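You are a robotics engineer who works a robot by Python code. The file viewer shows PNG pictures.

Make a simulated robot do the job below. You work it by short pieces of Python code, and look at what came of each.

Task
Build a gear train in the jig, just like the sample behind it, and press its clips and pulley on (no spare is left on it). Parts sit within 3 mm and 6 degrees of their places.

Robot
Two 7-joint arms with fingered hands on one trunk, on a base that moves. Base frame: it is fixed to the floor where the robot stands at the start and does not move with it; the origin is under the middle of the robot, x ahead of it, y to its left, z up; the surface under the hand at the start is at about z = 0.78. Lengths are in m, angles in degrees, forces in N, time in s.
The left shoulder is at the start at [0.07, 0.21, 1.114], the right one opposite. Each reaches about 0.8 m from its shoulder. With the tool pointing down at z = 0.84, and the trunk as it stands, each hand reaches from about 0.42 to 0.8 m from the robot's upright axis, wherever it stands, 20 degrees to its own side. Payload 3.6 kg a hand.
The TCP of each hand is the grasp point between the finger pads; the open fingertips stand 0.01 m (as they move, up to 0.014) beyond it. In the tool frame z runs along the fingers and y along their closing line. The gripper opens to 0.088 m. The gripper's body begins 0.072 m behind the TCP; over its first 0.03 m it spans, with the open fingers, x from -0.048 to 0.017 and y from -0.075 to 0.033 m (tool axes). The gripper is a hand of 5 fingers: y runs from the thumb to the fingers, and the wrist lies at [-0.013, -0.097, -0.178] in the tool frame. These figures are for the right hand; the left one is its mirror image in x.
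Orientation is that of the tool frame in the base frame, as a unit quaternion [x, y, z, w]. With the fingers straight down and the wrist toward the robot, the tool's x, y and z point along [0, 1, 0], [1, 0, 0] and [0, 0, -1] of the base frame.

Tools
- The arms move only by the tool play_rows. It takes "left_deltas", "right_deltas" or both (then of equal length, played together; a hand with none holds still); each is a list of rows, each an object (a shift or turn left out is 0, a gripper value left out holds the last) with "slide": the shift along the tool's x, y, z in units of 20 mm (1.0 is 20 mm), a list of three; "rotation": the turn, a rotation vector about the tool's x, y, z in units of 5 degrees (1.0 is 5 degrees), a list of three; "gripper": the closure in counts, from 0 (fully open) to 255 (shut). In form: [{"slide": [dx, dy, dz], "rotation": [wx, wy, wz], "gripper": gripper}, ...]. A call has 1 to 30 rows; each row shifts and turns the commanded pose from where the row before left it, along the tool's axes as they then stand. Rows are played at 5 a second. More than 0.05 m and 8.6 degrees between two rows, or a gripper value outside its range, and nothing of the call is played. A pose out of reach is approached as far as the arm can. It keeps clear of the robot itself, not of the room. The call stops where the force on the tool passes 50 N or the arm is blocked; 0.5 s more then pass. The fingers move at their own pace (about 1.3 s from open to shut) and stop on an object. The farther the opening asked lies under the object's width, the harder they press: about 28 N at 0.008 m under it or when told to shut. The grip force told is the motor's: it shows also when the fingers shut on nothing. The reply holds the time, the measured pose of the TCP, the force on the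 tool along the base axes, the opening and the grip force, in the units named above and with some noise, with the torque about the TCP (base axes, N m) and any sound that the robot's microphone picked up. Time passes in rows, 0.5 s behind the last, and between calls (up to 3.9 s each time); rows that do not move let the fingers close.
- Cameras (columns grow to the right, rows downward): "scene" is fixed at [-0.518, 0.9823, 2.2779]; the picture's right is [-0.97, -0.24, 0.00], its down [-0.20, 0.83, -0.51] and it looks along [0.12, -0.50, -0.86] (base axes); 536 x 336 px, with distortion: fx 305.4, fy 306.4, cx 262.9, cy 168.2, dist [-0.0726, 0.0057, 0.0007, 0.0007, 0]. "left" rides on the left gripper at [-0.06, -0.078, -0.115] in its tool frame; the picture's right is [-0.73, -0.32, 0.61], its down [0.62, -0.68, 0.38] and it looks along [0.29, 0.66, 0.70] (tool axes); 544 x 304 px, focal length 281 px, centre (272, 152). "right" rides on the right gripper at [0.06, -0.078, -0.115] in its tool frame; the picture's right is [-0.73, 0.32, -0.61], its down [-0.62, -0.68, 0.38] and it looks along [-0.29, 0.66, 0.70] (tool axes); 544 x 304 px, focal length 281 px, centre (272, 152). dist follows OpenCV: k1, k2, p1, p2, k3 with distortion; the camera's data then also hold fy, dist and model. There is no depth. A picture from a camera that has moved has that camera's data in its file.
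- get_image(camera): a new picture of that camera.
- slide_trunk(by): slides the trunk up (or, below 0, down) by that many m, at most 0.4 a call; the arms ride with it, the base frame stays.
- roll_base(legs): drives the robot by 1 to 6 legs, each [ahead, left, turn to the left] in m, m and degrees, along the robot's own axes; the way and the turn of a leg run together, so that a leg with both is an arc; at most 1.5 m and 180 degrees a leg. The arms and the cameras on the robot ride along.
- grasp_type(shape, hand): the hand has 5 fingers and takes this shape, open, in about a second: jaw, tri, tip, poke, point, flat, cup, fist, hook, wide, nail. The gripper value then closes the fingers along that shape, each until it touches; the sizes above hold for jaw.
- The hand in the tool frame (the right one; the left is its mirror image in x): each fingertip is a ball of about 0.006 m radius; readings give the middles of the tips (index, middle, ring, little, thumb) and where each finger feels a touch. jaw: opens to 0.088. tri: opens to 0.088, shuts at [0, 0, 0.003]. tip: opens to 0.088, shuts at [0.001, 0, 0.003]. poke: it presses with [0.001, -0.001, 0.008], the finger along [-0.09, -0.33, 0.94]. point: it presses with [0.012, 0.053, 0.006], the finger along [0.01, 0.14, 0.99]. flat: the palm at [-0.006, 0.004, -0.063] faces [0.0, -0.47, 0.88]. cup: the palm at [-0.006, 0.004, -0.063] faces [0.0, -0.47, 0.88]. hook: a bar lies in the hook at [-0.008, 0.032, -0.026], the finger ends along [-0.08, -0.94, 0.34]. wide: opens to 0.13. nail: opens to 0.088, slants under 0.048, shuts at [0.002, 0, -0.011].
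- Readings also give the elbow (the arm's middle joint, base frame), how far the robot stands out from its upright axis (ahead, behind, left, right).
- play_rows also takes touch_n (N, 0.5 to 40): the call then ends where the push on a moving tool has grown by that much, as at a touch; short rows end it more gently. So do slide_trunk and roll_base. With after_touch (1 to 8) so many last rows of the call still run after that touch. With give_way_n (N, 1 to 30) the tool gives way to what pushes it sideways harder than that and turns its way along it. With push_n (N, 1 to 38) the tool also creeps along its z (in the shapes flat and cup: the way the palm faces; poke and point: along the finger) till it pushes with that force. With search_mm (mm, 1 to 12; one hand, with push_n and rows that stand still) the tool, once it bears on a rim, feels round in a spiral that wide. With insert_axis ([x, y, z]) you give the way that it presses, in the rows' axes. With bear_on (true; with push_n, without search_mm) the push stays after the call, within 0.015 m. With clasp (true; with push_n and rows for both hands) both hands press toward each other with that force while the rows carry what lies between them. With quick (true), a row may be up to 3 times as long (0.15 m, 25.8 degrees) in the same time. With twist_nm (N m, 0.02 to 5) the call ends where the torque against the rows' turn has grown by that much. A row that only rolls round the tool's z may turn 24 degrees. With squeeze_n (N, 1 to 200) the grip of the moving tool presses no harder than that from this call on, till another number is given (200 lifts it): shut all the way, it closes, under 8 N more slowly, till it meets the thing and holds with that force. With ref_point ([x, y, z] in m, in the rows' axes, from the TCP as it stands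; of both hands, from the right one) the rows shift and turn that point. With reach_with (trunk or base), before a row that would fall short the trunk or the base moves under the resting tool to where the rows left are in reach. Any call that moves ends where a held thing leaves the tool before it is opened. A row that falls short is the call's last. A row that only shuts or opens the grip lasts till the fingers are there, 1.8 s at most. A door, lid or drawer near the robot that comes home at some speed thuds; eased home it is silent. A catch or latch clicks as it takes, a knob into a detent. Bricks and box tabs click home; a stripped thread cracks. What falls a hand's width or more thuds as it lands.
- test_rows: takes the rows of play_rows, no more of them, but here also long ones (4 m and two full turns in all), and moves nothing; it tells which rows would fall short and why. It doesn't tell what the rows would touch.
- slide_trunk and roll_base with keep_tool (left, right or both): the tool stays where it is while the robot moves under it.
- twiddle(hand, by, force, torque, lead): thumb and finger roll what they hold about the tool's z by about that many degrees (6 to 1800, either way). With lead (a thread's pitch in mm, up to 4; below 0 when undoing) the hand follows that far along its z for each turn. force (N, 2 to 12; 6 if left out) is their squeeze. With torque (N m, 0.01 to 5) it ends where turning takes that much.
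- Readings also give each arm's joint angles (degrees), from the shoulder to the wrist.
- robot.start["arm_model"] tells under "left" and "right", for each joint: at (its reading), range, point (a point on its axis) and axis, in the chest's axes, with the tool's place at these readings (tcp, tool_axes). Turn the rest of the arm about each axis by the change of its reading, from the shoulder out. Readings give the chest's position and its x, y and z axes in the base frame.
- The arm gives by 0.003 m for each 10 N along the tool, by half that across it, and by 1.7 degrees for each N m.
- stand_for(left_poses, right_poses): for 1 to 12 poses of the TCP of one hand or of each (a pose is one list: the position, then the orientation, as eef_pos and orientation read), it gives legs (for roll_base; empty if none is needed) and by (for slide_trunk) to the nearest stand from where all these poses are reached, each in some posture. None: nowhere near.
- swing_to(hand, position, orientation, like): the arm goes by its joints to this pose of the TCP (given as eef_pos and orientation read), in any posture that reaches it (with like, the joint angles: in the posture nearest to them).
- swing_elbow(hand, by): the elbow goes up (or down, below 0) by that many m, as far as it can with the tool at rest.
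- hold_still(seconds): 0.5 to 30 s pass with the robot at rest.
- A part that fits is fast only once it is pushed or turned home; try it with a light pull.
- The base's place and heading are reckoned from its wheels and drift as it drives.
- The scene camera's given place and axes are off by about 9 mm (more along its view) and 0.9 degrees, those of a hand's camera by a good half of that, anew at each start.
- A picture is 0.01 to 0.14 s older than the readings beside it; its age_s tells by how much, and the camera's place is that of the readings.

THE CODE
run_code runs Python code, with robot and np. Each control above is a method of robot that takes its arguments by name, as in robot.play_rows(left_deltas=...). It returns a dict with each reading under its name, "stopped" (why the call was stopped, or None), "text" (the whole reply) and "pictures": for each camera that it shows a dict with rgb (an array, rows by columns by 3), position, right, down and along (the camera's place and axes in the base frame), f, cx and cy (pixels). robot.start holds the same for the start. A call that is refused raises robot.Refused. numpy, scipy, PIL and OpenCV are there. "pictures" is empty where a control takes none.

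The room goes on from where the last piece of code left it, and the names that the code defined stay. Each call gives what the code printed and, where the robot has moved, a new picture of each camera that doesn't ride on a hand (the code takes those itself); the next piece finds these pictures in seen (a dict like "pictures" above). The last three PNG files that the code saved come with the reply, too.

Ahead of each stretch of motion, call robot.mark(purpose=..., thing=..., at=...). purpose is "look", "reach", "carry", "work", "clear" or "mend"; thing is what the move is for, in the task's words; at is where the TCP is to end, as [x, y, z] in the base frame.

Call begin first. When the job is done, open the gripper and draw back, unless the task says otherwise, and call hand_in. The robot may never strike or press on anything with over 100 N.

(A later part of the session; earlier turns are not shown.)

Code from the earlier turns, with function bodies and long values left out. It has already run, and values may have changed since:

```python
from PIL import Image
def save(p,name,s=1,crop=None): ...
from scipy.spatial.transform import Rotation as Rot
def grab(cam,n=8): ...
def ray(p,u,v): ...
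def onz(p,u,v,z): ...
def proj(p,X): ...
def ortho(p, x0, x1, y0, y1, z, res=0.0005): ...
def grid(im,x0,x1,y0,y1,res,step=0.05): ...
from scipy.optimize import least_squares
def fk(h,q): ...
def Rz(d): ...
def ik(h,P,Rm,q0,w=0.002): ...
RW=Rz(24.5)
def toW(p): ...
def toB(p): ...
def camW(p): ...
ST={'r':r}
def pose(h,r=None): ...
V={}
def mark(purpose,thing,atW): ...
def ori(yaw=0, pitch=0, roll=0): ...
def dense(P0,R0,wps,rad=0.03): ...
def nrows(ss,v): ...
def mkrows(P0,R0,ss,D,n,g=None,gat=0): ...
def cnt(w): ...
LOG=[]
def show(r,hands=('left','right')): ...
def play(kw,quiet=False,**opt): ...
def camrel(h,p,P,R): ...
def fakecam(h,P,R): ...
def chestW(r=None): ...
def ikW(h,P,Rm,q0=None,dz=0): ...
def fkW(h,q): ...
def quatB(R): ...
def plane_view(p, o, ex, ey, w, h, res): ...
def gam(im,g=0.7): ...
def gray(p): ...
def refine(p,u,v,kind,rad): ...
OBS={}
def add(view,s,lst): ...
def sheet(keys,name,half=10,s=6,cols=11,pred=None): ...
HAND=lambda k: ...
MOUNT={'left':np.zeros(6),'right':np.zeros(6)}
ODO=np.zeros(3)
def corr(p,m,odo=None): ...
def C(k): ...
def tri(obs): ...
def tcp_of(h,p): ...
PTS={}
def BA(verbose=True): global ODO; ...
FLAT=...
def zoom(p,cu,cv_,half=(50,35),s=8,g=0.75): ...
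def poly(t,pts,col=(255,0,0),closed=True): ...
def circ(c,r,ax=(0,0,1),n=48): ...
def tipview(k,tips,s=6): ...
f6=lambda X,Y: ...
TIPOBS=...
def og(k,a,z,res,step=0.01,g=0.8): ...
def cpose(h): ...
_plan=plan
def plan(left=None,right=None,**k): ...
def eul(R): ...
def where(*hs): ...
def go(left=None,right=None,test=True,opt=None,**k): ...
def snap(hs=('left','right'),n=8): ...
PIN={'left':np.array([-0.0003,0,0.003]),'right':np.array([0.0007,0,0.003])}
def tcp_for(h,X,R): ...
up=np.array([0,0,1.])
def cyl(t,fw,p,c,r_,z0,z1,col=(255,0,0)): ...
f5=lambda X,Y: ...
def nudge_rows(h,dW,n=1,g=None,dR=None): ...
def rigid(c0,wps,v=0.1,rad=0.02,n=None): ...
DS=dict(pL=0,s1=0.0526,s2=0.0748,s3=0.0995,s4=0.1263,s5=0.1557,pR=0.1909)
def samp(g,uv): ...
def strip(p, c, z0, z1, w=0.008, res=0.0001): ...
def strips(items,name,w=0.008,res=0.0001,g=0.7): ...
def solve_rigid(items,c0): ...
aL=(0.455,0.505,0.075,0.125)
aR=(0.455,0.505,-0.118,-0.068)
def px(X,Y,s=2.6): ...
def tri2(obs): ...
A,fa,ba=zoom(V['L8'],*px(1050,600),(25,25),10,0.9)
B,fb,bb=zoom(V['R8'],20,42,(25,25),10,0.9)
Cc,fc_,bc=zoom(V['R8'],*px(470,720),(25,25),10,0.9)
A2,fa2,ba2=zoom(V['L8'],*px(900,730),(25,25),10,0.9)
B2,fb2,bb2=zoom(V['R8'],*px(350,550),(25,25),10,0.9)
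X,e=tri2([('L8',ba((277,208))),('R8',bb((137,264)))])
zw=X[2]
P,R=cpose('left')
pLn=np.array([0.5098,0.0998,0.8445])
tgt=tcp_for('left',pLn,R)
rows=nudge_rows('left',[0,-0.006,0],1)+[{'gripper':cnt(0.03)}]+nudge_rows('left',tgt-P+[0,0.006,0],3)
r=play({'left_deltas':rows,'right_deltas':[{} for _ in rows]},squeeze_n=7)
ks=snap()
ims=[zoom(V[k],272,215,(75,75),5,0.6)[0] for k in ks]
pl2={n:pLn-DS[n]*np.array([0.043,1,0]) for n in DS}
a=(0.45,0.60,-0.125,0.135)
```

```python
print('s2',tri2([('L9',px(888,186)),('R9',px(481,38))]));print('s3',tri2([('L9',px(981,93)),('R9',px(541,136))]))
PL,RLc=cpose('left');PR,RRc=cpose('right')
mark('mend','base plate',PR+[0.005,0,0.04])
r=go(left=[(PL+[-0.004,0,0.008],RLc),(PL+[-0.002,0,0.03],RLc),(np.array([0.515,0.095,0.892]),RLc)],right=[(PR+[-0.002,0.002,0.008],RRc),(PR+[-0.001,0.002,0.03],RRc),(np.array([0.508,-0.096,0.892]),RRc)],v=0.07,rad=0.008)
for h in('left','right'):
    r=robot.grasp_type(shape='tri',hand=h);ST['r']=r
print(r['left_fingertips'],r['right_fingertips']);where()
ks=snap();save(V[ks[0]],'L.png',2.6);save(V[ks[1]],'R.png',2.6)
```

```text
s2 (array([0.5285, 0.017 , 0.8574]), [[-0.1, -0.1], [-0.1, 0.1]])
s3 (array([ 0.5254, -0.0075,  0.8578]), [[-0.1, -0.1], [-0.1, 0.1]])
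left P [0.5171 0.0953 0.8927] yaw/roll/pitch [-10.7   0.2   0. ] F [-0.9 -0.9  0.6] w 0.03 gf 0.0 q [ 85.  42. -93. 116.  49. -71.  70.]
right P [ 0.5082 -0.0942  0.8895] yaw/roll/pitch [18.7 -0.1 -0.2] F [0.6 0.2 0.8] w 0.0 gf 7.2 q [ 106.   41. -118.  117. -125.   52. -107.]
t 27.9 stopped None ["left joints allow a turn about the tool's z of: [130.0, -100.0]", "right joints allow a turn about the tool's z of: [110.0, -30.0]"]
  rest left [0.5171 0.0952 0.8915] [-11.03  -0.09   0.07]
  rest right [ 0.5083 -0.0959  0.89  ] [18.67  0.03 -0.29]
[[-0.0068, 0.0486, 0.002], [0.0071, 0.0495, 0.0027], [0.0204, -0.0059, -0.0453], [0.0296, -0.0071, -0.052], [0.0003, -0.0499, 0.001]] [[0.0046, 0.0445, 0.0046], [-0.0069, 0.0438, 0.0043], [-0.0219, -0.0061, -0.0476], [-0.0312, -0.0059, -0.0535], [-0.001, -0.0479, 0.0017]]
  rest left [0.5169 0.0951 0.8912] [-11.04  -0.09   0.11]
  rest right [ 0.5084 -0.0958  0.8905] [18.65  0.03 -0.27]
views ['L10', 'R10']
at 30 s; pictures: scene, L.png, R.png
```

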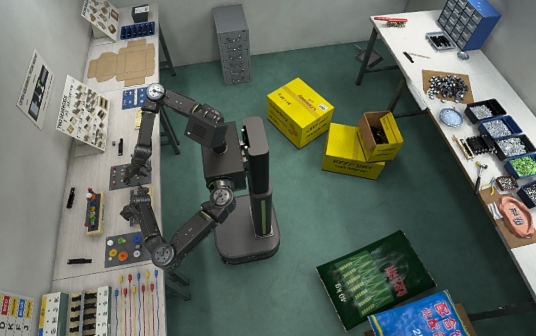

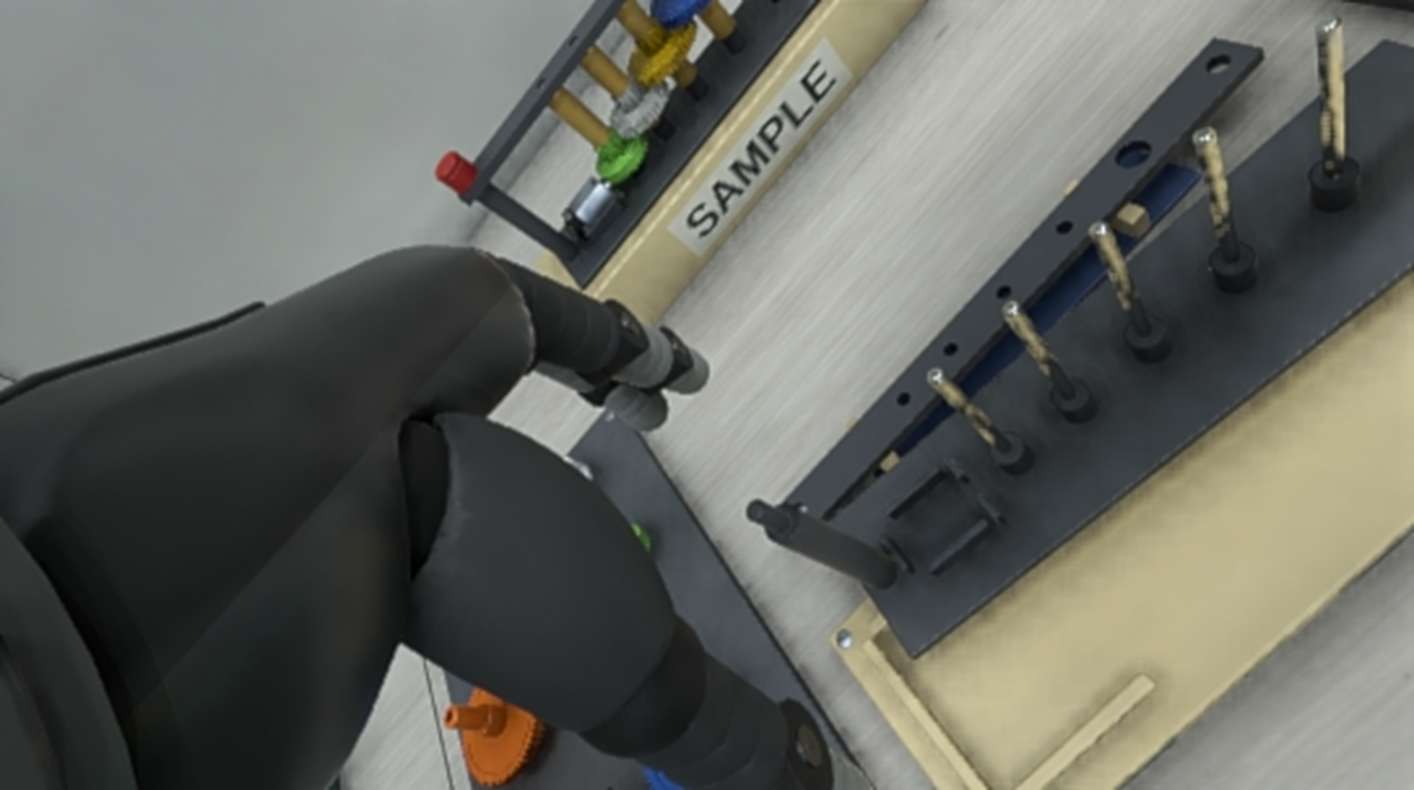

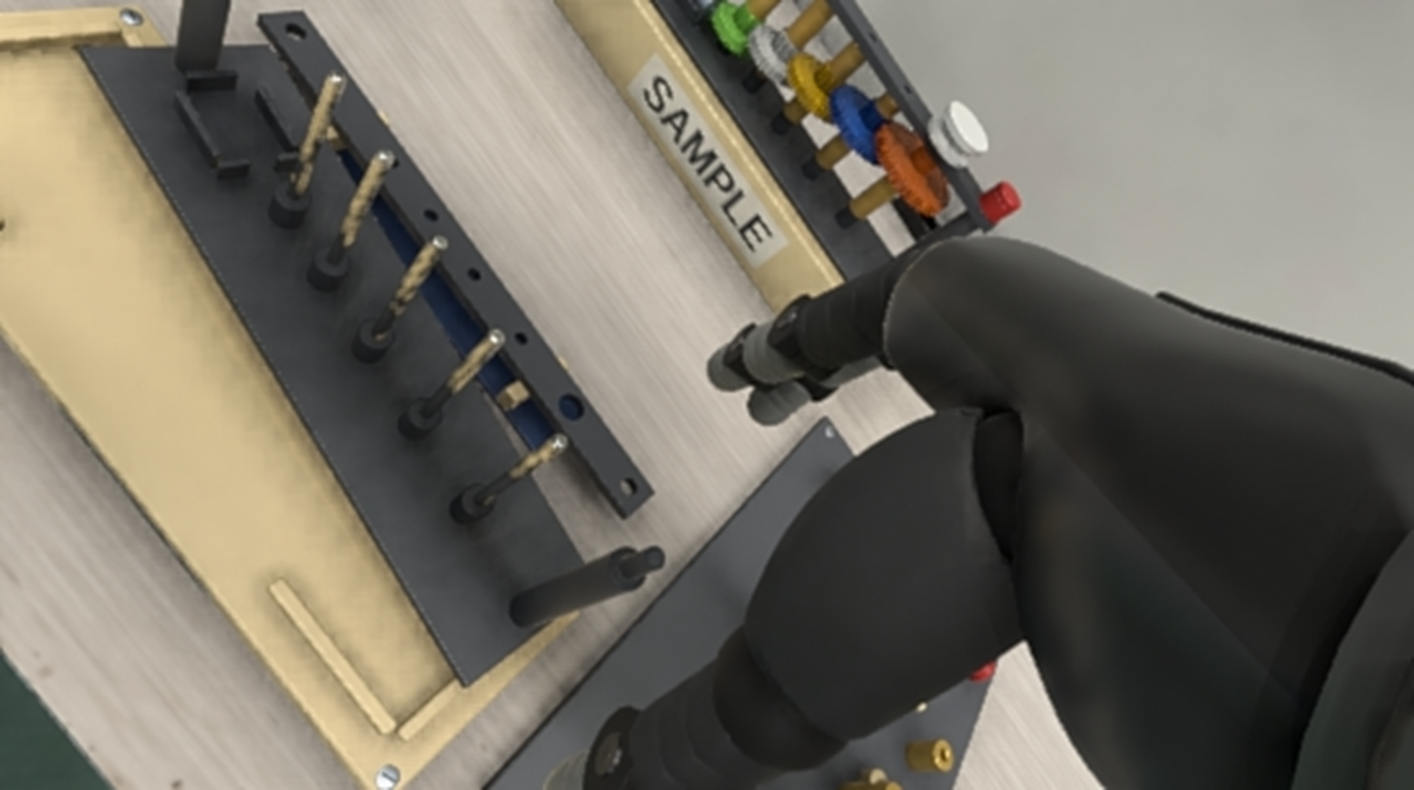

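```python
import time
add('L10',2.6,[('b1',903,399,'d',4),('b2',950,349,'d',4),('b3',1004,291,'d',4),('b4',1064,227,'d',4.5),('b5',1133,153,'n',0),('bR',1218,64,'n',0),('jfl',844,638,'n',0),('Snl',583,286,'n',0),('t1',936,376,'n',0),('t2',1010,309,'n',0),('t3',1100,231,'n',0),('t4',1205,137,'n',0),('t5',1329,25,'n',0),('tnl',915,657,'n',0),('wA',1143,675,'n',0),('mLfr',610,416,'n',0)])
add('R10',2.6,[('bL',295,32,'n',0),('b3',474,274,'d',4),('b2',430,215,'d',4),('b4',520,338,'d',4),('b5',571,406,'n',0),('bR',628,485,'n',0),('jfl',130,17,'n',0),('jnr',387,777,'n',0),('t1',335,81,'n',0),('t2',385,158,'n',0),('t3',439,243,'n',0),('t4',496,337,'n',0),('t5',560,442,'n',0),('tnl',78,46,'n',0),('wB',281,579,'n',0),('mRfl',829,432,'n',0),('mRcfl',826,417,'n',0)])
add('L9',2.6,[('jfl',750,582,'n',0),('b1',819,326,'d',4),('b2',867,272,'d',4),('wA',1049,602,'n',0)])
add('R9',2.6,[('jnr',470,762,'n',0),('b2',494,142,'d',4),('b3',542,208,'d',4),('wB',346,533,'n',0),('b5',647,355,'n',0)])
add('L8',2.6,[('b1',822,316,'d',4),('b2',872,261,'d',4),('b3',929,196,'d',4),('b4',993,124,'d',4)]);OBS[('L8','wA')]=tuple(ba((277,208)))
add('R8',2.6,[('b1',449,80,'d',4),('b2',493,141,'d',4),('b3',540,207,'d',4),('b4',592,279,'d',4),('jnr',468,763,'n',0)]);OBS[('R8','wA')]=tuple(bb((137,264)));OBS[('R8','wB')]=tuple(bb2((232,184)))
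FLAT+= [['wA','wB'],['t1','t2','t3','t4','t5']]
VE={}
def C(k):
    p=corr(V[k],MOUNT[HAND(k)],ODO if k=='L0' else None)
    return vfix(p,VE[k]) if k in VE else p
def vfix(p,e):
    q=dict(p);Rr=Rot.from_rotvec(e[3:]).as_matrix();q['position']=p['position']+e[:3]
    for k in('right','down','along'):q[k]=Rr@p[k]
    return q
from scipy.sparse import lil_matrix
def BA(verbose=True,sp=0.0006,sr=0.0015):
    global ODO
    names=sorted({n for v,n in OBS if sum(1 for k in OBS if k[1]==n)>1})
    X0=np.array([tri([(C(v),OBS[(v,m)]) for v,m in OBS if m==n]) for n in names]);ix={n:i for i,n in enumerate(names)}
    keys=[k for k in OBS if k[1] in ix];views=sorted({k[0] for k in keys});nv=len(views)
    byv={v:[k for k in keys if k[0]==v] for v in views};keys=[k for v in views for k in byv[v]]
    ids={v:[ix[k[1]] for k in byv[v]] for v in views};uv={v:np.array([OBS[k] for k in byv[v]]) for v in views}
    tp3=[]
    for v,tp,o,sg in TIPOBS:
        P,R=tcp_of(HAND(v),V[v]);tp3.append(P+R@np.array(tp))
    def f(x):
        m={'left':x[:6],'right':x[6:12]};odo=x[12:15];E=x[15:15+6*nv].reshape(-1,6);X=x[15+6*nv:].reshape(-1,3);res=[]
        for v,e in zip(views,E):
            res.append(((proj(vfix(corr(V[v],m[HAND(v)],odo if v=='L0' else None),e),X[ids[v]])-uv[v])/0.3).ravel())
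        for (v,tp,o,sg),X3 in zip(TIPOBS,tp3): res.append((proj(corr(V[v],m[HAND(v)]),X3)-o)/sg)
        for h in m: res+= [m[h][:3]/0.004,m[h][3:]/0.008]
        res+=[odo/0.01,(E[:,:3]/sp).ravel(),(E[:,3:]/sr).ravel()]
        for grp in FLAT:
            z=np.array([X[ix[n],2] for n in grp if n in ix])
            if len(z):res.append((z-z.mean())/0.0002)
        return np.concatenate(res)
    x=np.r_[MOUNT['left'],MOUNT['right'],ODO,np.concatenate([VE.get(v,np.zeros(6)) for v in views]),X0.ravel()]
    for it in range(4):
        r0=f(x)
        if it<2: J=np.stack([(f(x+1e-6*e)-r0)/1e-6 for e in np.eye(len(x))],1)
        w=1/np.sqrt(np.sqrt(1+(r0/2)**2));x=x-np.linalg.lstsq(J*w[:,None],r0*w,rcond=None)[0]
    r0=f(x);MOUNT['left'],MOUNT['right'],ODO=x[:6],x[6:12],x[12:15]
    for v,e in zip(views,x[15:15+6*nv].reshape(-1,6)):VE[v]=e
    for n,X in zip(names,x[15+6*nv:].reshape(-1,3)):PTS[n]=X
    e=r0[:2*len(keys)].reshape(-1,2)*0.3;sd=np.sqrt(np.diag(np.linalg.inv(J.T@J)))
    print('rms px',np.sqrt((e**2).mean()),'mount',np.round(x[:15]*1000,1),'sd',np.round(sd[:15]*1000,1))
    print('worst',[(keys[i],np.round(e[i],1).tolist()) for i in np.argsort(-np.hypot(*e.T))[:6]])
    print('tips',np.round(r0[2*len(keys):2*len(keys)+2*len(TIPOBS)].reshape(-1,2)*np.array([t[3] for t in TIPOBS])[:,None],1).tolist())
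    if verbose:
        print({v:np.round(VE[v]*1000,1).tolist() for v in views})
        print({n:np.round(PTS[n],4).tolist() for n in names})
t0=time.time();BA();print(time.time()-t0)
```

```text
rms px 0.2398895106064989 mount [-2.8 -2.4 -0.9  5.2 -1.2  2.   0.1 -1.6 -0.8 -1.2  6.4  1.1  2.4 -6.4  2. ] sd [0.5 0.5 0.8 2.2 1.7 1.4 0.5 0.5 0.9 1.8 2.2 1.6 1.  0.9 2.4]
worst [(('L4', 'cnl'), [-1.2, 0.0]), (('R1', 'cnl'), [0.5, 1.0]), (('L0', 'Snr'), [-0.7, 0.8]), (('L0', 'cnr'), [-0.9, -0.5]), (('R1', 's1'), [-0.1, -0.8]), (('L2', 'Snl'), [0.6, 0.5])]
tips [[0.8, -0.4], [-0.7, 1.8], [0.1, -0.8], [3.1, -0.3]]
{'L0': [0.0, -0.0, 0.5, 0.1, -0.7, 0.0], 'L1': [-0.0, -0.5, 0.1, -1.2, -0.1, -1.4], 'L10': [0.0, 0.0, -0.8, -0.2, 1.3, 1.3], 'L2': [0.3, 0.5, 0.7, -0.2, -0.3, 1.5], 'L3': [0.6, -0.0, -0.0, 1.0, -0.1, -1.7], 'L4': [-0.6, -0.0, 0.3, 1.3, -0.6, -0.8], 'L6': [0.0, -0.1, -0.4, 0.2, -0.1, 0.7], 'L8': [-0.6, 0.1, 0.6, -0.1, -0.1, -0.0], 'L9': [0.9, -0.1, -0.4, -0.3, -0.2, 0.3], 'R1': [0.2, 0.5, -0.1, 0.7, -0.1, 0.2], 'R10': [0.1, -0.2, 0.2, 1.0, 0.5, 0.2], 'R3': [-0.2, 0.6, -0.5, -0.8, -0.4, -1.3], 'R4': [-0.9, 0.0, -0.1, -0.3, 0.9, 0.4], 'R6': [0.1, -0.0, -0.1, 0.2, 0.1, -0.2], 'R8': [-0.2, -0.8, 0.4, -1.1, -0.3, 1.2], 'R9': [0.3, 0.0, -0.3, 0.2, -0.2, -0.9]}
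{'Snl': [0.7323, 0.1071, 0.823], 'Snr': [0.7333, -0.099, 0.8229], 'b1': [0.5729, 0.048, 0.7977], 'b2': [0.5728, 0.0256, 0.7977], 'b3': [0.5727, 0.0009, 0.7977], 'b4': [0.5726, -0.0262, 0.7978], 'b5': [0.5724, -0.0557, 0.7979], 'bL': [0.573, 0.1008, 0.7976], 'bR': [0.5725, -0.0905, 0.7977], 'blue': [0.5422, 0.18, 0.808], 'cfl': [0.6695, 0.114, 0.7838], 'cnl': [0.6186, 0.1167, 0.7839], 'cnr': [0.6058, -0.0879, 0.7838], 'h1': [0.7568, 0.0473, 0.8868], 'h2': [0.7572, 0.0251, 0.8869], 'h3': [0.757, 0.0005, 0.887], 'h4': [0.7567, -0.0266, 0.8868], 'jfl': [0.5332, 0.1179, 0.7888], 'jnr': [0.4625, -0.1076, 0.7886], 'mLcfl': [0.7068, 0.2942, 0.785], 'mLcfr': [0.7053, 0.1395, 0.7849], 'mLfl': [0.699, 0.2884, 0.7854], 'mLfr': [0.6987, 0.1464, 0.7854], 'mRcfl': [0.7044, -0.131, 0.7849], 'mRfl': [0.6981, -0.1376, 0.7855], 'orange': [0.611, 0.2577, 0.8215], 'pL': [0.6435, 0.1084, 0.8538], 'pR': [0.6307, -0.082, 0.8555], 's1': [0.6399, 0.0559, 0.8447], 's2': [0.6386, 0.0336, 0.8448], 's3': [0.637, 0.009, 0.8448], 's4': [0.6352, -0.018, 0.8447], 's5': [0.6337, -0.0473, 0.8447], 't1': [0.5297, 0.0399, 0.8574], 't2': [0.5278, 0.0177, 0.8574], 't3': [0.5251, -0.007, 0.8575], 't4': [0.522, -0.0339, 0.8576], 't5': [0.519, -0.0636, 0.8575], 'tnl': [0.5093, 0.1007, 0.8002], 'wA': [0.4708, 0.0608, 0.7925], 'wB': [0.4703, -0.0501, 0.7925], 'yellow': [0.6637, 0.2294, 0.7998]}
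0.6006948947906494
at 30 s; pictures: none, as the robot has not moved
```

```python
CMD={h:cpose(h) for h in('left','right')}
def integ(PR_,rows):
    P,R=PR_
    for row in rows:
        P=P+R@np.array(row.get('slide',[0,0,0]),float)*0.02;R=R@Rot.from_rotvec(np.radians(np.array(row.get('rotation',[0,0,0]),float)*5)).as_matrix()
    return P,R
def blend(a,b,g):
    return a[0]+g*(b[0]-a[0]),a[1]@Rot.from_rotvec(g*Rot.from_matrix(a[1].T@b[1]).as_rotvec()).as_matrix()
def play(kw,quiet=False,gain=0.35,**opt):
    r=robot.play_rows(**kw,**opt);ST['r']=r;LOG.append(r['text'])
    for k,rows in kw.items():
        h=k.split('_')[0];m=cpose(h)
        if r['stopped'] or any(o in opt for o in('push_n','give_way_n','search_mm')): CMD[h]=blend(m,pose(h,r),0.3)
        else:
            c=integ(CMD[h],rows);print('  ',h,'rest-cmd mm',np.round((m[0]-c[0])*1000,1),end='');CMD[h]=blend(c,m,gain)
    print()
    if not quiet: show(r,[k.split('_')[0] for k in kw])
    return r
def show(r,hands=('left','right')):
    for h in hands:
        P,R=cpose(h)
        print(h,'P',np.round(P,4),np.round(eul(R),1),'F',np.round(RW.T@r[h+'_contact_force'],1),'w',r[h+'_width'],'gf',r[h+'_grasp_force'],'q',np.round(r[h+'_joint angles']))
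        if r.get(h+'_touch'):print('   tips',[r[h+'_fingertips'][i] for i in(0,1,4)],'touch',r[h+'_touch'])
    extra=[l for l in r['text'].split('\n') if not l.startswith(('left','right','t:','trunk','robot x','stands','chest'))]
    print('t',r['t'],extra)
def plan(left=None,right=None,**k): return _plan(left,right,start=CMD,**k)
def go(left=None,right=None,test=True,opt=None,**k):
    kw=plan(left,right,**k)
    if test:
        t=robot.test_rows(**kw)['text']
        if not t.startswith('every'): print('NOT PLAYED',t);raise RuntimeError('out of reach')
    return play(kw,**(opt or {}))
dirp=PTS['t1']-PTS['t5'];dirp[2]=0;dirp/=np.linalg.norm(dirp)
postL=np.r_[(PTS['t1']+0.0526*dirp)[:2],0.845];postR=np.r_[(PTS['t5']-0.0351*dirp)[:2],0.845];print(postL,postR)
PIN={'left':np.array([0.0002,0,0.003]),'right':np.array([-0.001,0,0.003])}
RL=ori(-13);RR=ori(17)
gL=tcp_for('left',postL,RL);gR=tcp_for('right',postR,RR)
mark('mend','base plate',gR)
r=go(left=[(gL+up*0.035,RL),(gL,RL)],right=[(gR+up*0.035,RR),(gR,RR)],v=0.07,rad=0.015,gl=cnt(0.03),gr=cnt(0.03))
print(r['left_fingertips'],r['right_fingertips'])
ks=snap()
def gview(k,c,r_,z0,z1,half=(75,75),s=5,g=0.6,tips=(0,1,4)):
    p=C(k);t,fw,bw=zoom(p,272,215,half,s,g);cyl(t,fw,p,c,r_,z0,z1)
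    P,R=tcp_of(HAND(k),V[k])
    for i in tips:
        cc=P+R@np.array(V[k]['tips'][i]);poly(t,fw(proj(p,circ(cc,0.006,cc-p['position']))),(0,255,0))
    return t
Image.fromarray(np.hstack([gview(ks[0],postL,0.005,0.7965,0.854),gview(ks[1],postR,0.005,0.7965,0.854)])).save('o1.png')
```

```text
[0.5352 0.0922 0.845 ] [ 0.5154 -0.0985  0.845 ]
   left rest-cmd mm [ 0.1 -0.5  0.5]   right rest-cmd mm [0.9 0.3 0.6]
left P [0.5352 0.0915 0.8485] [-13.   -0.   -0.2] F [0.6 0.2 1.2] w 0.0279 gf 0.1 q [ 80.  40. -95. 109.  45. -65.  68.]
right P [ 0.516  -0.0972  0.8486] [17.2 -0.4  0.2] F [ 0.1  0.  -0.1] w 0.0315 gf 0.0 q [ 100.   39. -119.  114. -133.   51. -102.]
t 32.0 []
[[-0.0066, 0.0197, 0.0025], [0.0069, 0.0188, 0.0021], [0.0209, -0.0054, -0.0473], [0.0307, -0.007, -0.0535], [0.0003, -0.0181, 0.0022]] [[0.007, 0.0195, 0.004], [-0.007, 0.0201, 0.0023], [-0.021, -0.0055, -0.0472], [-0.0303, -0.0067, -0.053], [-0.0001, -0.0197, 0.002]]
views ['L11', 'R11']
at 32 s; pictures: scene, o1.png
```

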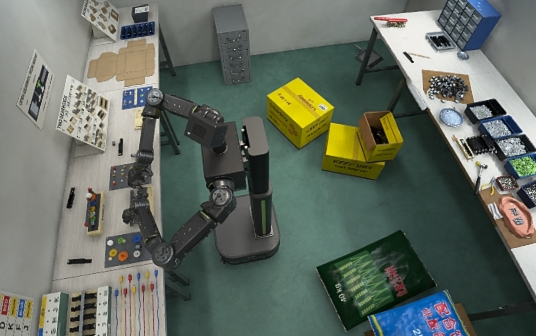

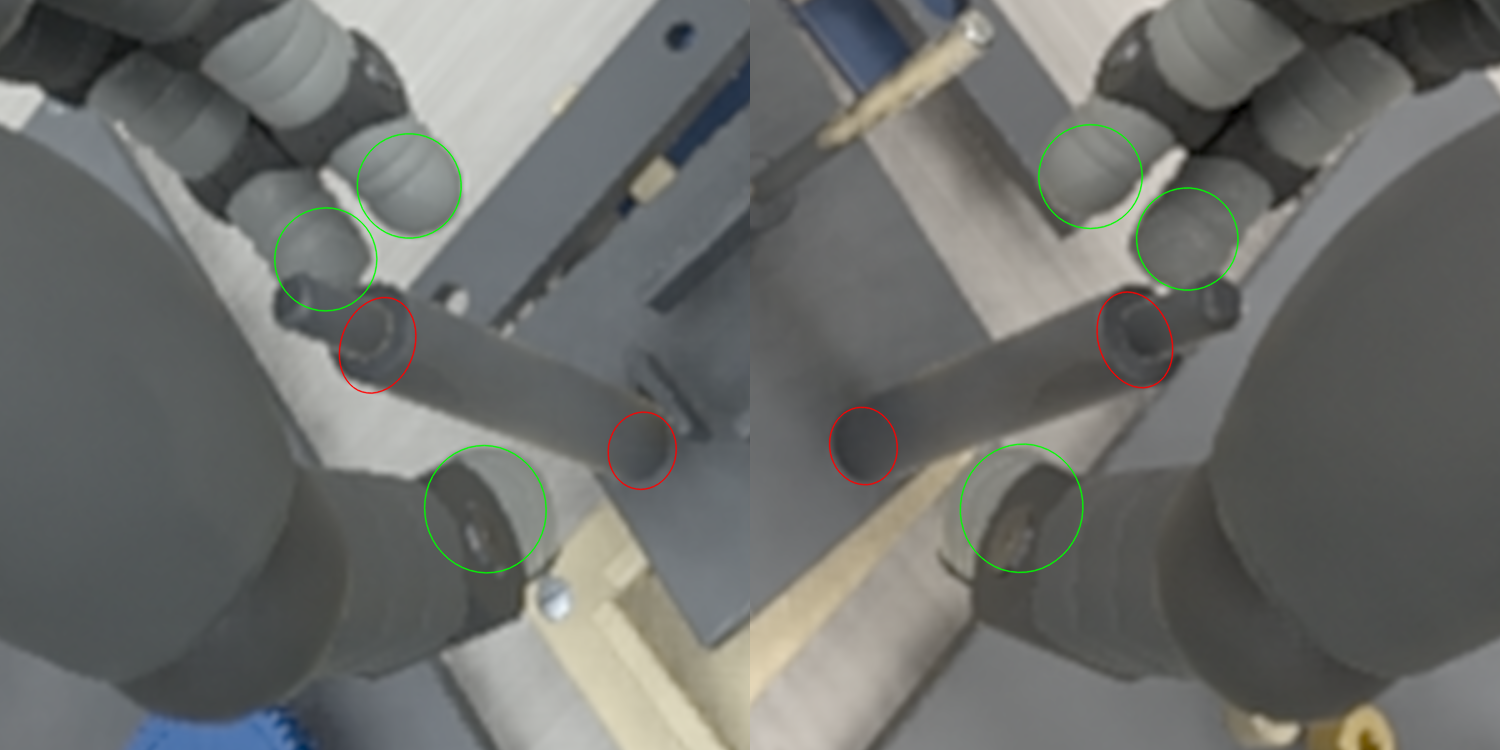

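```python
PIN={'left':np.array([0.0002,0.0012,0.0027]),'right':np.array([0,0.0012,0.0027])}
kw={'left_deltas':nudge_rows('left',[-0.0003,0.0008,0],1,255),'right_deltas':nudge_rows('right',[-0.0008,-0.0018,0],1,255)}
r=play(kw,squeeze_n=6)
ks=snap()
Image.fromarray(np.hstack([gview(ks[0],postL,0.005,0.7965,0.854),gview(ks[1],postR,0.005,0.7965,0.854)])).save('o1.png')
pl2={n:postL-DS[n]*dirp for n in DS}
strips([(ks[0],pl2[n],0.785,0.875) for n in('pL','s1','s2','s3')]+[(ks[1],pl2[n],0.785,0.875) for n in('s2','s3','s4','s5','pR')],'o2.png')
```

```text
left rest-cmd mm [-1.3  1.1 -1.4]   right rest-cmd mm [-0.  -1.   0.2]
left P [0.5336 0.0937 0.8468] [-13.   -0.2  -0.1] F [ 0.2  0.1 -0.1] w 0.0036 gf 5.8 q [ 80.  40. -95. 109.  45. -65.  68.]
   tips [[-0.0069, 0.0057, 0.0022], [0.0083, 0.0049, 0.0032], [-0.0006, -0.0103, 0.0019]] touch [[-0.0045, 0.0026, 0.0034], [0.0041, 0.0029, 0.0021], None, None, [-0.001, -0.0055, 0.0018]]
right P [ 0.5145 -0.1002  0.8484] [17.1 -0.2  0.2] F [-0.2 -1.3  0.2] w 0.005 gf 6.0 q [ 100.   40. -119.  114. -133.   51. -102.]
   tips [[0.0074, 0.008, 0.003], [-0.0073, 0.0036, 0.0018], [0.0, -0.0091, 0.0019]] touch [[0.0048, 0.0052, 0.0024], [-0.0038, 0.0025, 0.0013], None, None, [0.0013, -0.0047, 0.0016]]
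t 34.3 []
views ['L12', 'R12']
at 34 s; pictures: scene, o1.png, o2.png
```

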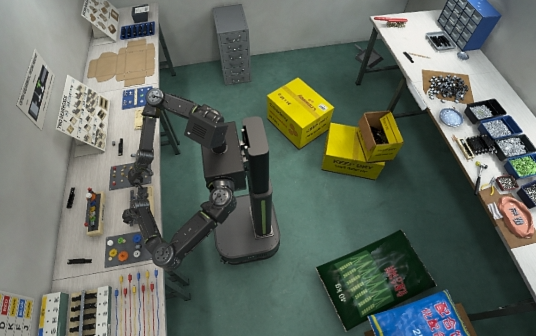

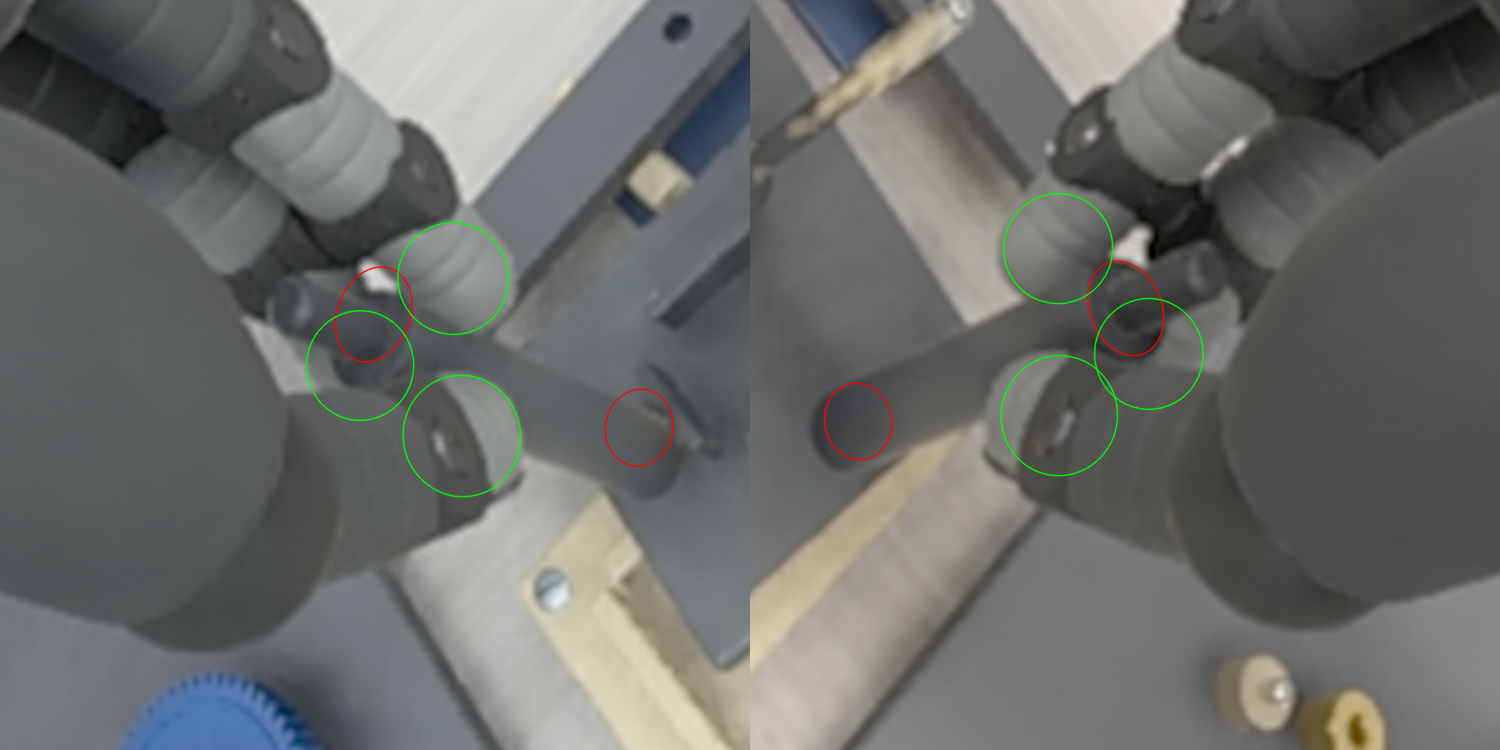

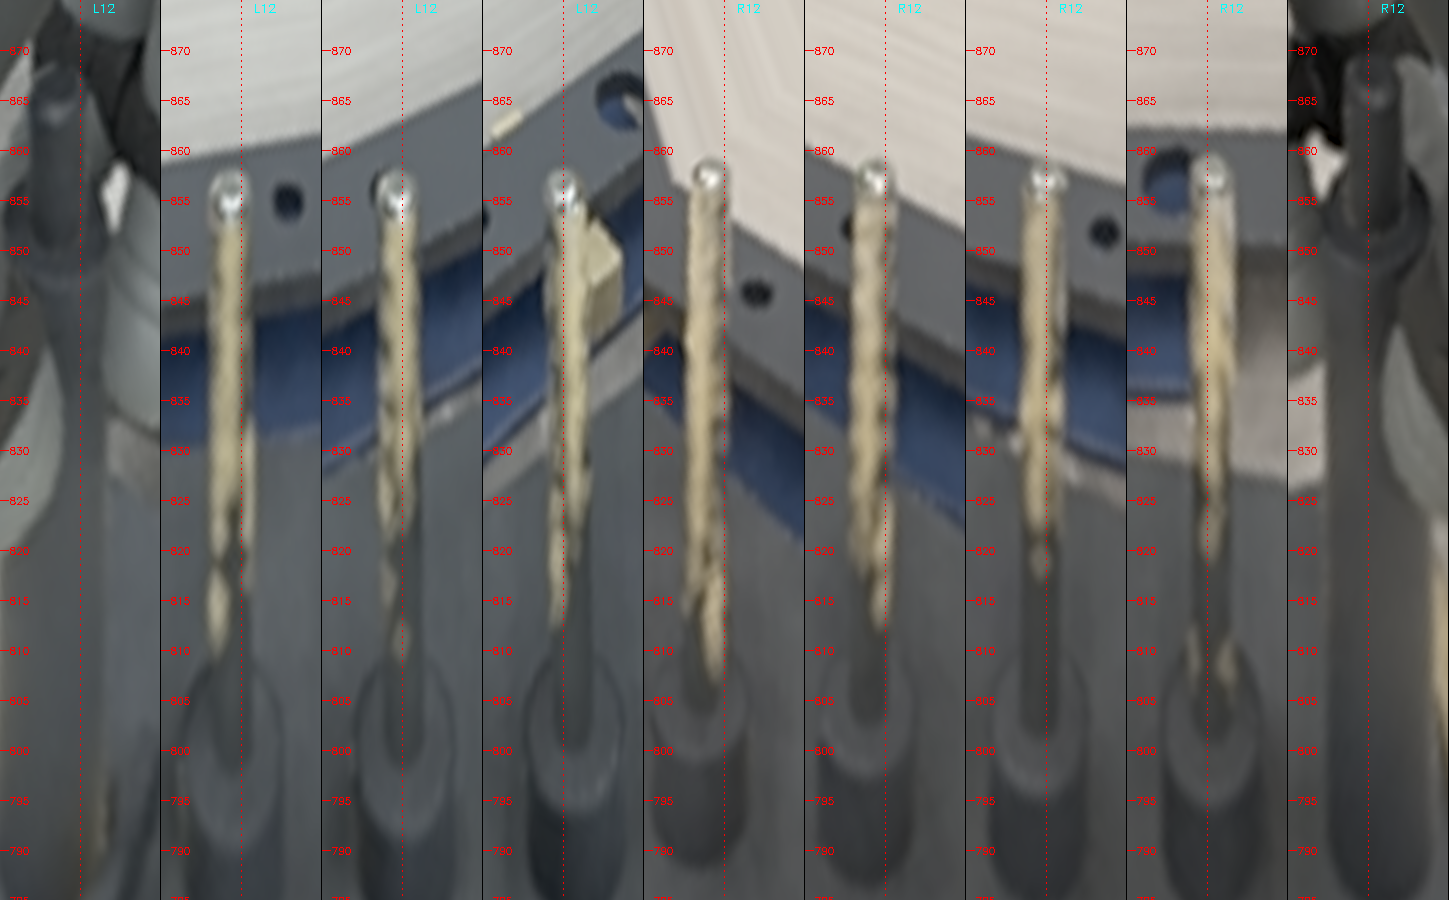

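```python
def pnp(k,lms,sp=0.001,sr=0.0015,verbose=True):
    # lms: (name,kind,radius in m); refines the pose of view k on known marks
    VE.pop(k,None);p=C(k);use=[]
    for n,kind,rad in lms:
        X=PTS[n];u,v=proj(p,X);rp=rad*p['f']/((X-p['position'])@p['along'])
        if not(rp<u<543-rp and rp<v<303-rp):continue
        u2,v2=refine(p,u,v,kind,max(rp,3));OBS[(k,n)]=(u2,v2);use.append(n)
    Xs=np.array([PTS[n] for n in use]);uv=np.array([OBS[(k,n)] for n in use])
    s=least_squares(lambda e:np.r_[((proj(vfix(p,e),Xs)-uv)/0.3).ravel(),e[:3]/sp,e[3:]/sr],np.zeros(6),loss='cauchy',f_scale=2,x_scale=0.001)
    VE[k]=s.x;e=s.fun[:-6].reshape(-1,2)*0.3
    for n,ee in zip(use,e):
        if np.hypot(*ee)>1.2: OBS.pop((k,n))
    if verbose:print(k,'fix',np.round(s.x*1000,1),{n:np.round(x,1).tolist() for n,x in zip(use,e)})
LMB=[('b1','d',0.004),('b2','d',0.004),('b3','d',0.004),('b4','d',0.004)]
def rigid(c0,wps,v=0.1,rad=0.02,n=None):
    ss,D=dense(c0,np.eye(3),wps,rad);n=n or nrows(ss,v);kw={}
    for h in('left','right'):
        P,R=CMD[h];Rr=Rot.from_quat(D[:,3:]);Dh=np.c_[D[:,:3]+Rr.apply(P-c0),(Rr*Rot.from_matrix(R)).as_quat()]
        for i in range(1,len(Dh)):
            if Dh[i,3:]@Dh[i-1,3:]<0:Dh[i,3:]*=-1
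        kw[h+'_deltas']=mkrows(P,R,ss,Dh,n)
    return kw
c0=(postL+postR)/2
x=solve_rigid([('L12',pl2[n],o) for n,o in(('pL',-1.7),('s1',-1.0),('s2',-0.3),('s3',0.3))]+[('R12',pl2[n],o) for n,o in(('s2',-1.7),('s3',-1.2),('s4',-0.3),('s5',0.5),('pR',0.5))],c0)
yaw0=-np.degrees(np.arctan2(dirp[0],dirp[1]))+np.degrees(x[2]);c1=c0+[x[0],x[1],0];print(x,c1,yaw0)
JC=np.array([0.4981,0.0050,c1[2]]);Rt=Rz(-0.2-yaw0)
kw=rigid(c1,[(c1+up*0.006,np.eye(3)),(JC+up*0.006,Rt),(JC+up*0.003,Rt)],v=0.035,rad=0.004)
mark('carry','base plate',(0.498,-0.091,0.844))
r=play(kw,gain=0.2)
ks=snap()
for k in ks: pnp(k,LMB)
pl={n:np.array([0.4979,0.0052,0])+(0.09545-DS[n])*np.array([0.003,1,0]) for n in DS}
strips([(ks[0],pl[n],0.785,0.875) for n in('pL','s1','s2','s3')]+[(ks[1],pl[n],0.785,0.875) for n in('s2','s3','s4','s5','pR')],'o2.png')
Image.fromarray(np.vstack([np.hstack([og(ks[0],aL,z,0.00012),og(ks[1],aR,z,0.00012)]) for z in(0.7995,0.7925)])).save('o1.png')
```

```text
res mm [ 0.12  0.81  0.53  0.17  0.31  0.16 -0.38 -0.87 -0.73]
[-0.0014  0.0004  0.0128] [ 0.5239 -0.0027  0.845 ] -5.1993377520090585
   left rest-cmd mm [ 0.3  0.2 -0.4]   right rest-cmd mm [ 0.4 -0.2 -0.2]
left P [0.5006 0.1014 0.8503] [-8.   0.1 -0. ] F [ 0.4  0.1 -1.2] w 0.0036 gf 6.2 q [ 81.  43. -96. 118.  41. -71.  77.]
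   tips [[-0.0078, 0.0055, 0.0044], [0.0083, 0.0049, 0.0032], [-0.0006, -0.0103, 0.0019]] touch [[-0.0051, 0.0033, 0.0031], [0.0038, 0.0033, 0.0024], None, None, [-0.0013, -0.0063, 0.0031]]
right P [ 0.4976 -0.0925  0.8511] [21.8 -0.4 -0. ] F [-0.2  0.3 -0.4] w 0.0039 gf 5.6 q [ 101.   40. -120.  117. -133.   49. -104.]
   tips [[0.0071, 0.0078, 0.0023], [-0.0087, 0.0037, 0.0034], [0.0, -0.0091, 0.0019]] touch [[0.0045, 0.0048, 0.0037], [-0.0043, 0.0036, 0.0035], None, None, [0.001, -0.0054, 0.0024]]
t 36.4 []
views ['L13', 'R13']
L13 fix [-0.7  0.4  0.   0.   0.2  0.1] {'b1': [-0.1, 0.1], 'b2': [0.0, 0.1], 'b3': [0.0, -0.1], 'b4': [0.0, -0.0]}
R13 fix [-0.1  0.7  0.2  0.5 -0.1  0.1] {'b1': [0.0, -0.1], 'b2': [0.1, 0.0], 'b3': [-0.0, -0.0], 'b4': [-0.1, 0.0]}
at 36 s; pictures: scene, o2.png, o1.png
```

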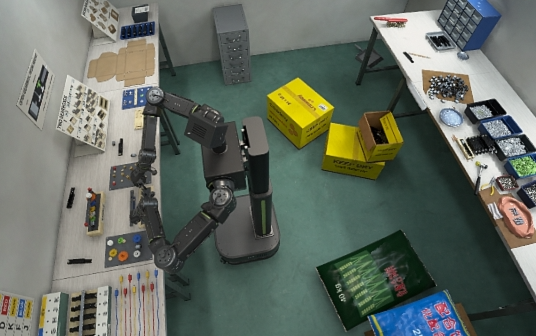

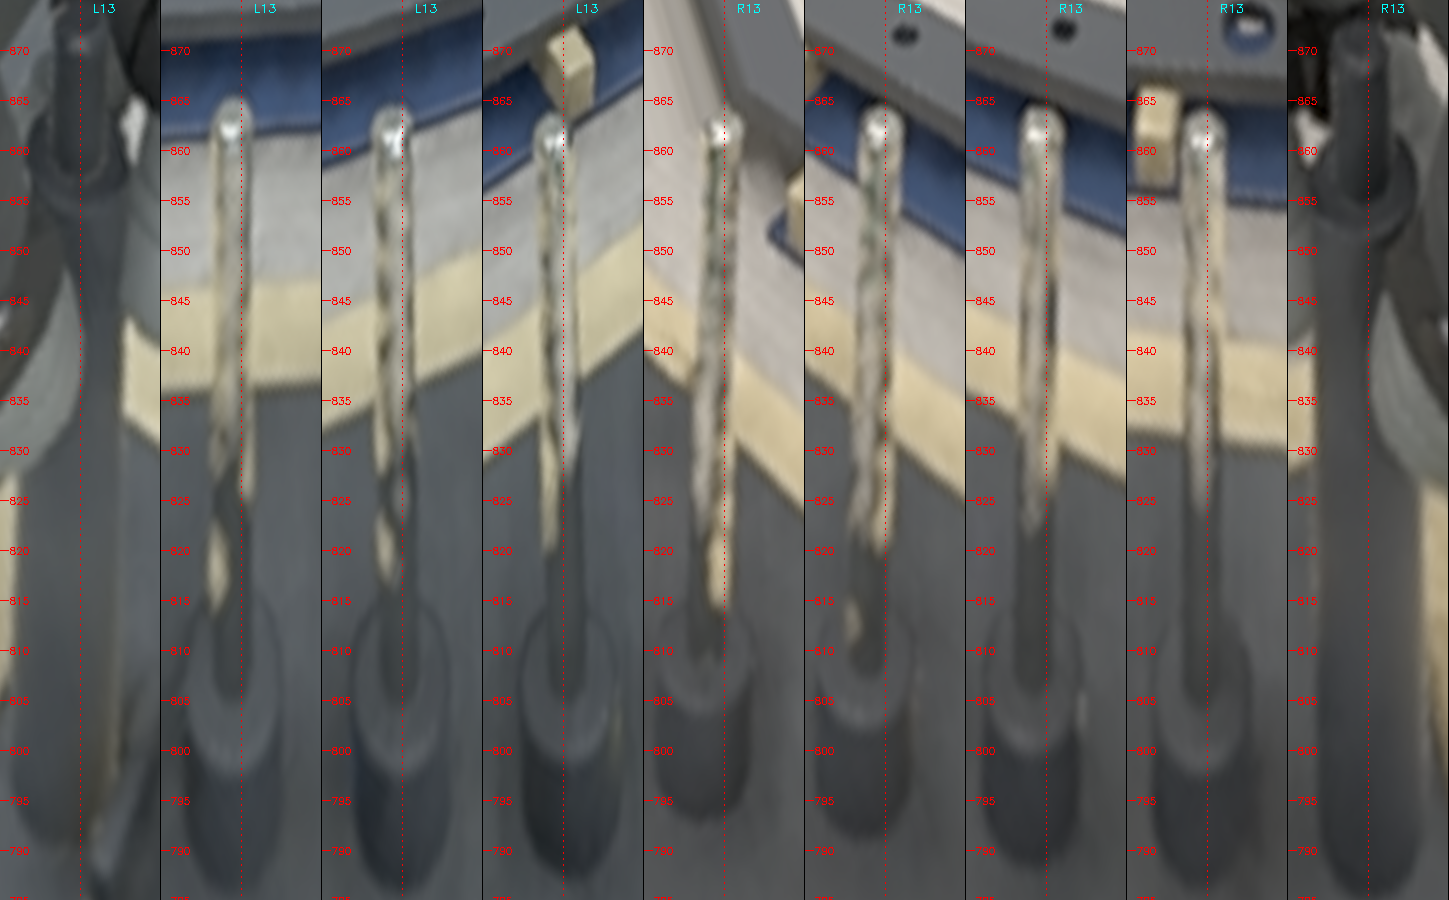

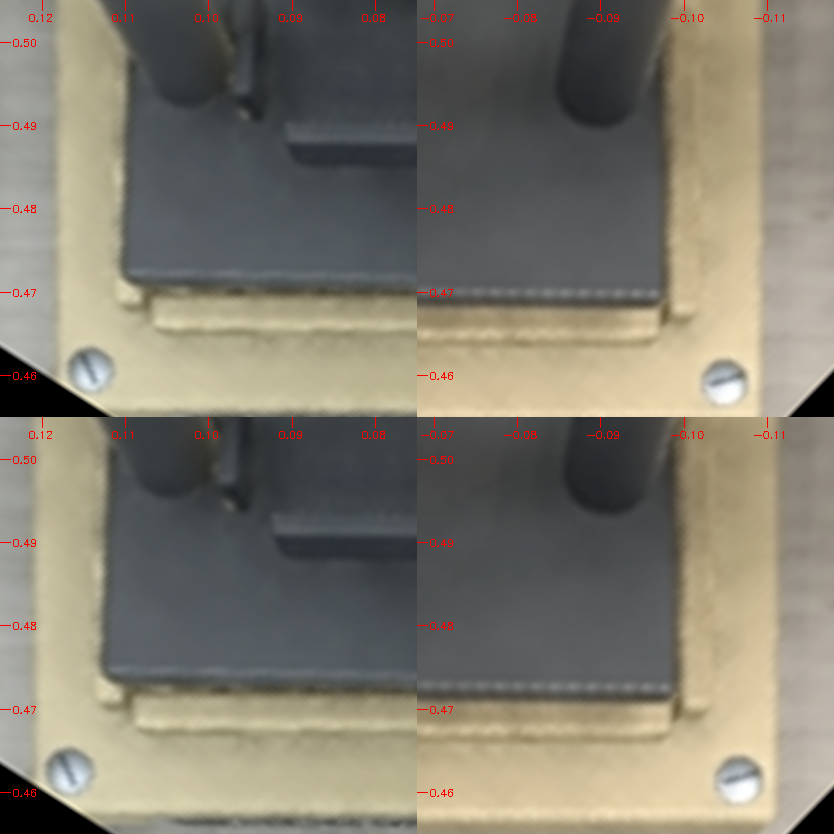

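```python
kw={'left_deltas':nudge_rows('left',[0.0009,-0.0012,-0.001],1)+nudge_rows('left',[0,0,-0.0072],5)+[{}],'right_deltas':nudge_rows('right',[0.0018,-0.0012,-0.001],1)+nudge_rows('right',[0,0,-0.0072],5)+[{}]}
r=play(kw,touch_n=3,gain=0.2)
ks=snap()
for k in ks: pnp(k,LMB)
strips([(ks[0],pl[n],0.785,0.875) for n in('pL','s1','s2','s3')]+[(ks[1],pl[n],0.785,0.875) for n in('s2','s3','s4','s5','pR')],'o2.png')
Image.fromarray(np.vstack([np.hstack([og(ks[0],aL,z,0.00012),og(ks[1],aR,z,0.00012)]) for z in(0.7925,)])).save('o1.png')
```

```text
left P [0.5004 0.1004 0.8455] [-8.1  0.  -0.1] F [ 0.4  0.8 -1. ] w 0.0026 gf 5.4 q [ 80.  43. -96. 117.  41. -71.  77.]
   tips [[-0.0069, 0.0052, 0.0031], [0.0072, 0.0056, 0.0036], [-0.0006, -0.0103, 0.0019]] touch [[-0.0046, 0.003, 0.0029], [0.004, 0.0027, 0.0027], None, None, [0.0002, -0.0052, 0.0026]]
right P [ 0.4991 -0.0929  0.8461] [21.7 -0.3  0. ] F [ 0.2 -0.2  0.5] w 0.0035 gf 5.7 q [ 100.   40. -120.  117. -134.   49. -104.]
   tips [[0.0071, 0.0078, 0.0023], [-0.0067, 0.0038, 0.0031], [0.0, -0.0091, 0.0019]] touch [[0.0046, 0.0055, 0.0028], [-0.0029, 0.0022, 0.0034], None, None, [0.0005, -0.0062, 0.0023]]
t 38.2 ["stopped in row 7 (right hand): the force on the tool changed by as much as was asked; the commanded pose now lies on the row's line, as far along as the tool got"]
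views ['L14', 'R14']
L14 fix [ 0.4  0.4 -0.3  0.2 -0.   0.2] {'b1': [0.0, 0.0], 'b2': [0.1, -0.1], 'b3': [-0.0, -0.0], 'b4': [-0.1, 0.1]}
R14 fix [-0.1 -0.2 -0.5 -0.   0.2 -0.2] {'b1': [0.1, -0.0], 'b2': [0.0, 0.0], 'b3': [0.0, 0.0], 'b4': [-0.1, -0.0]}
at 38 s; pictures: scene, o2.png, o1.png
```

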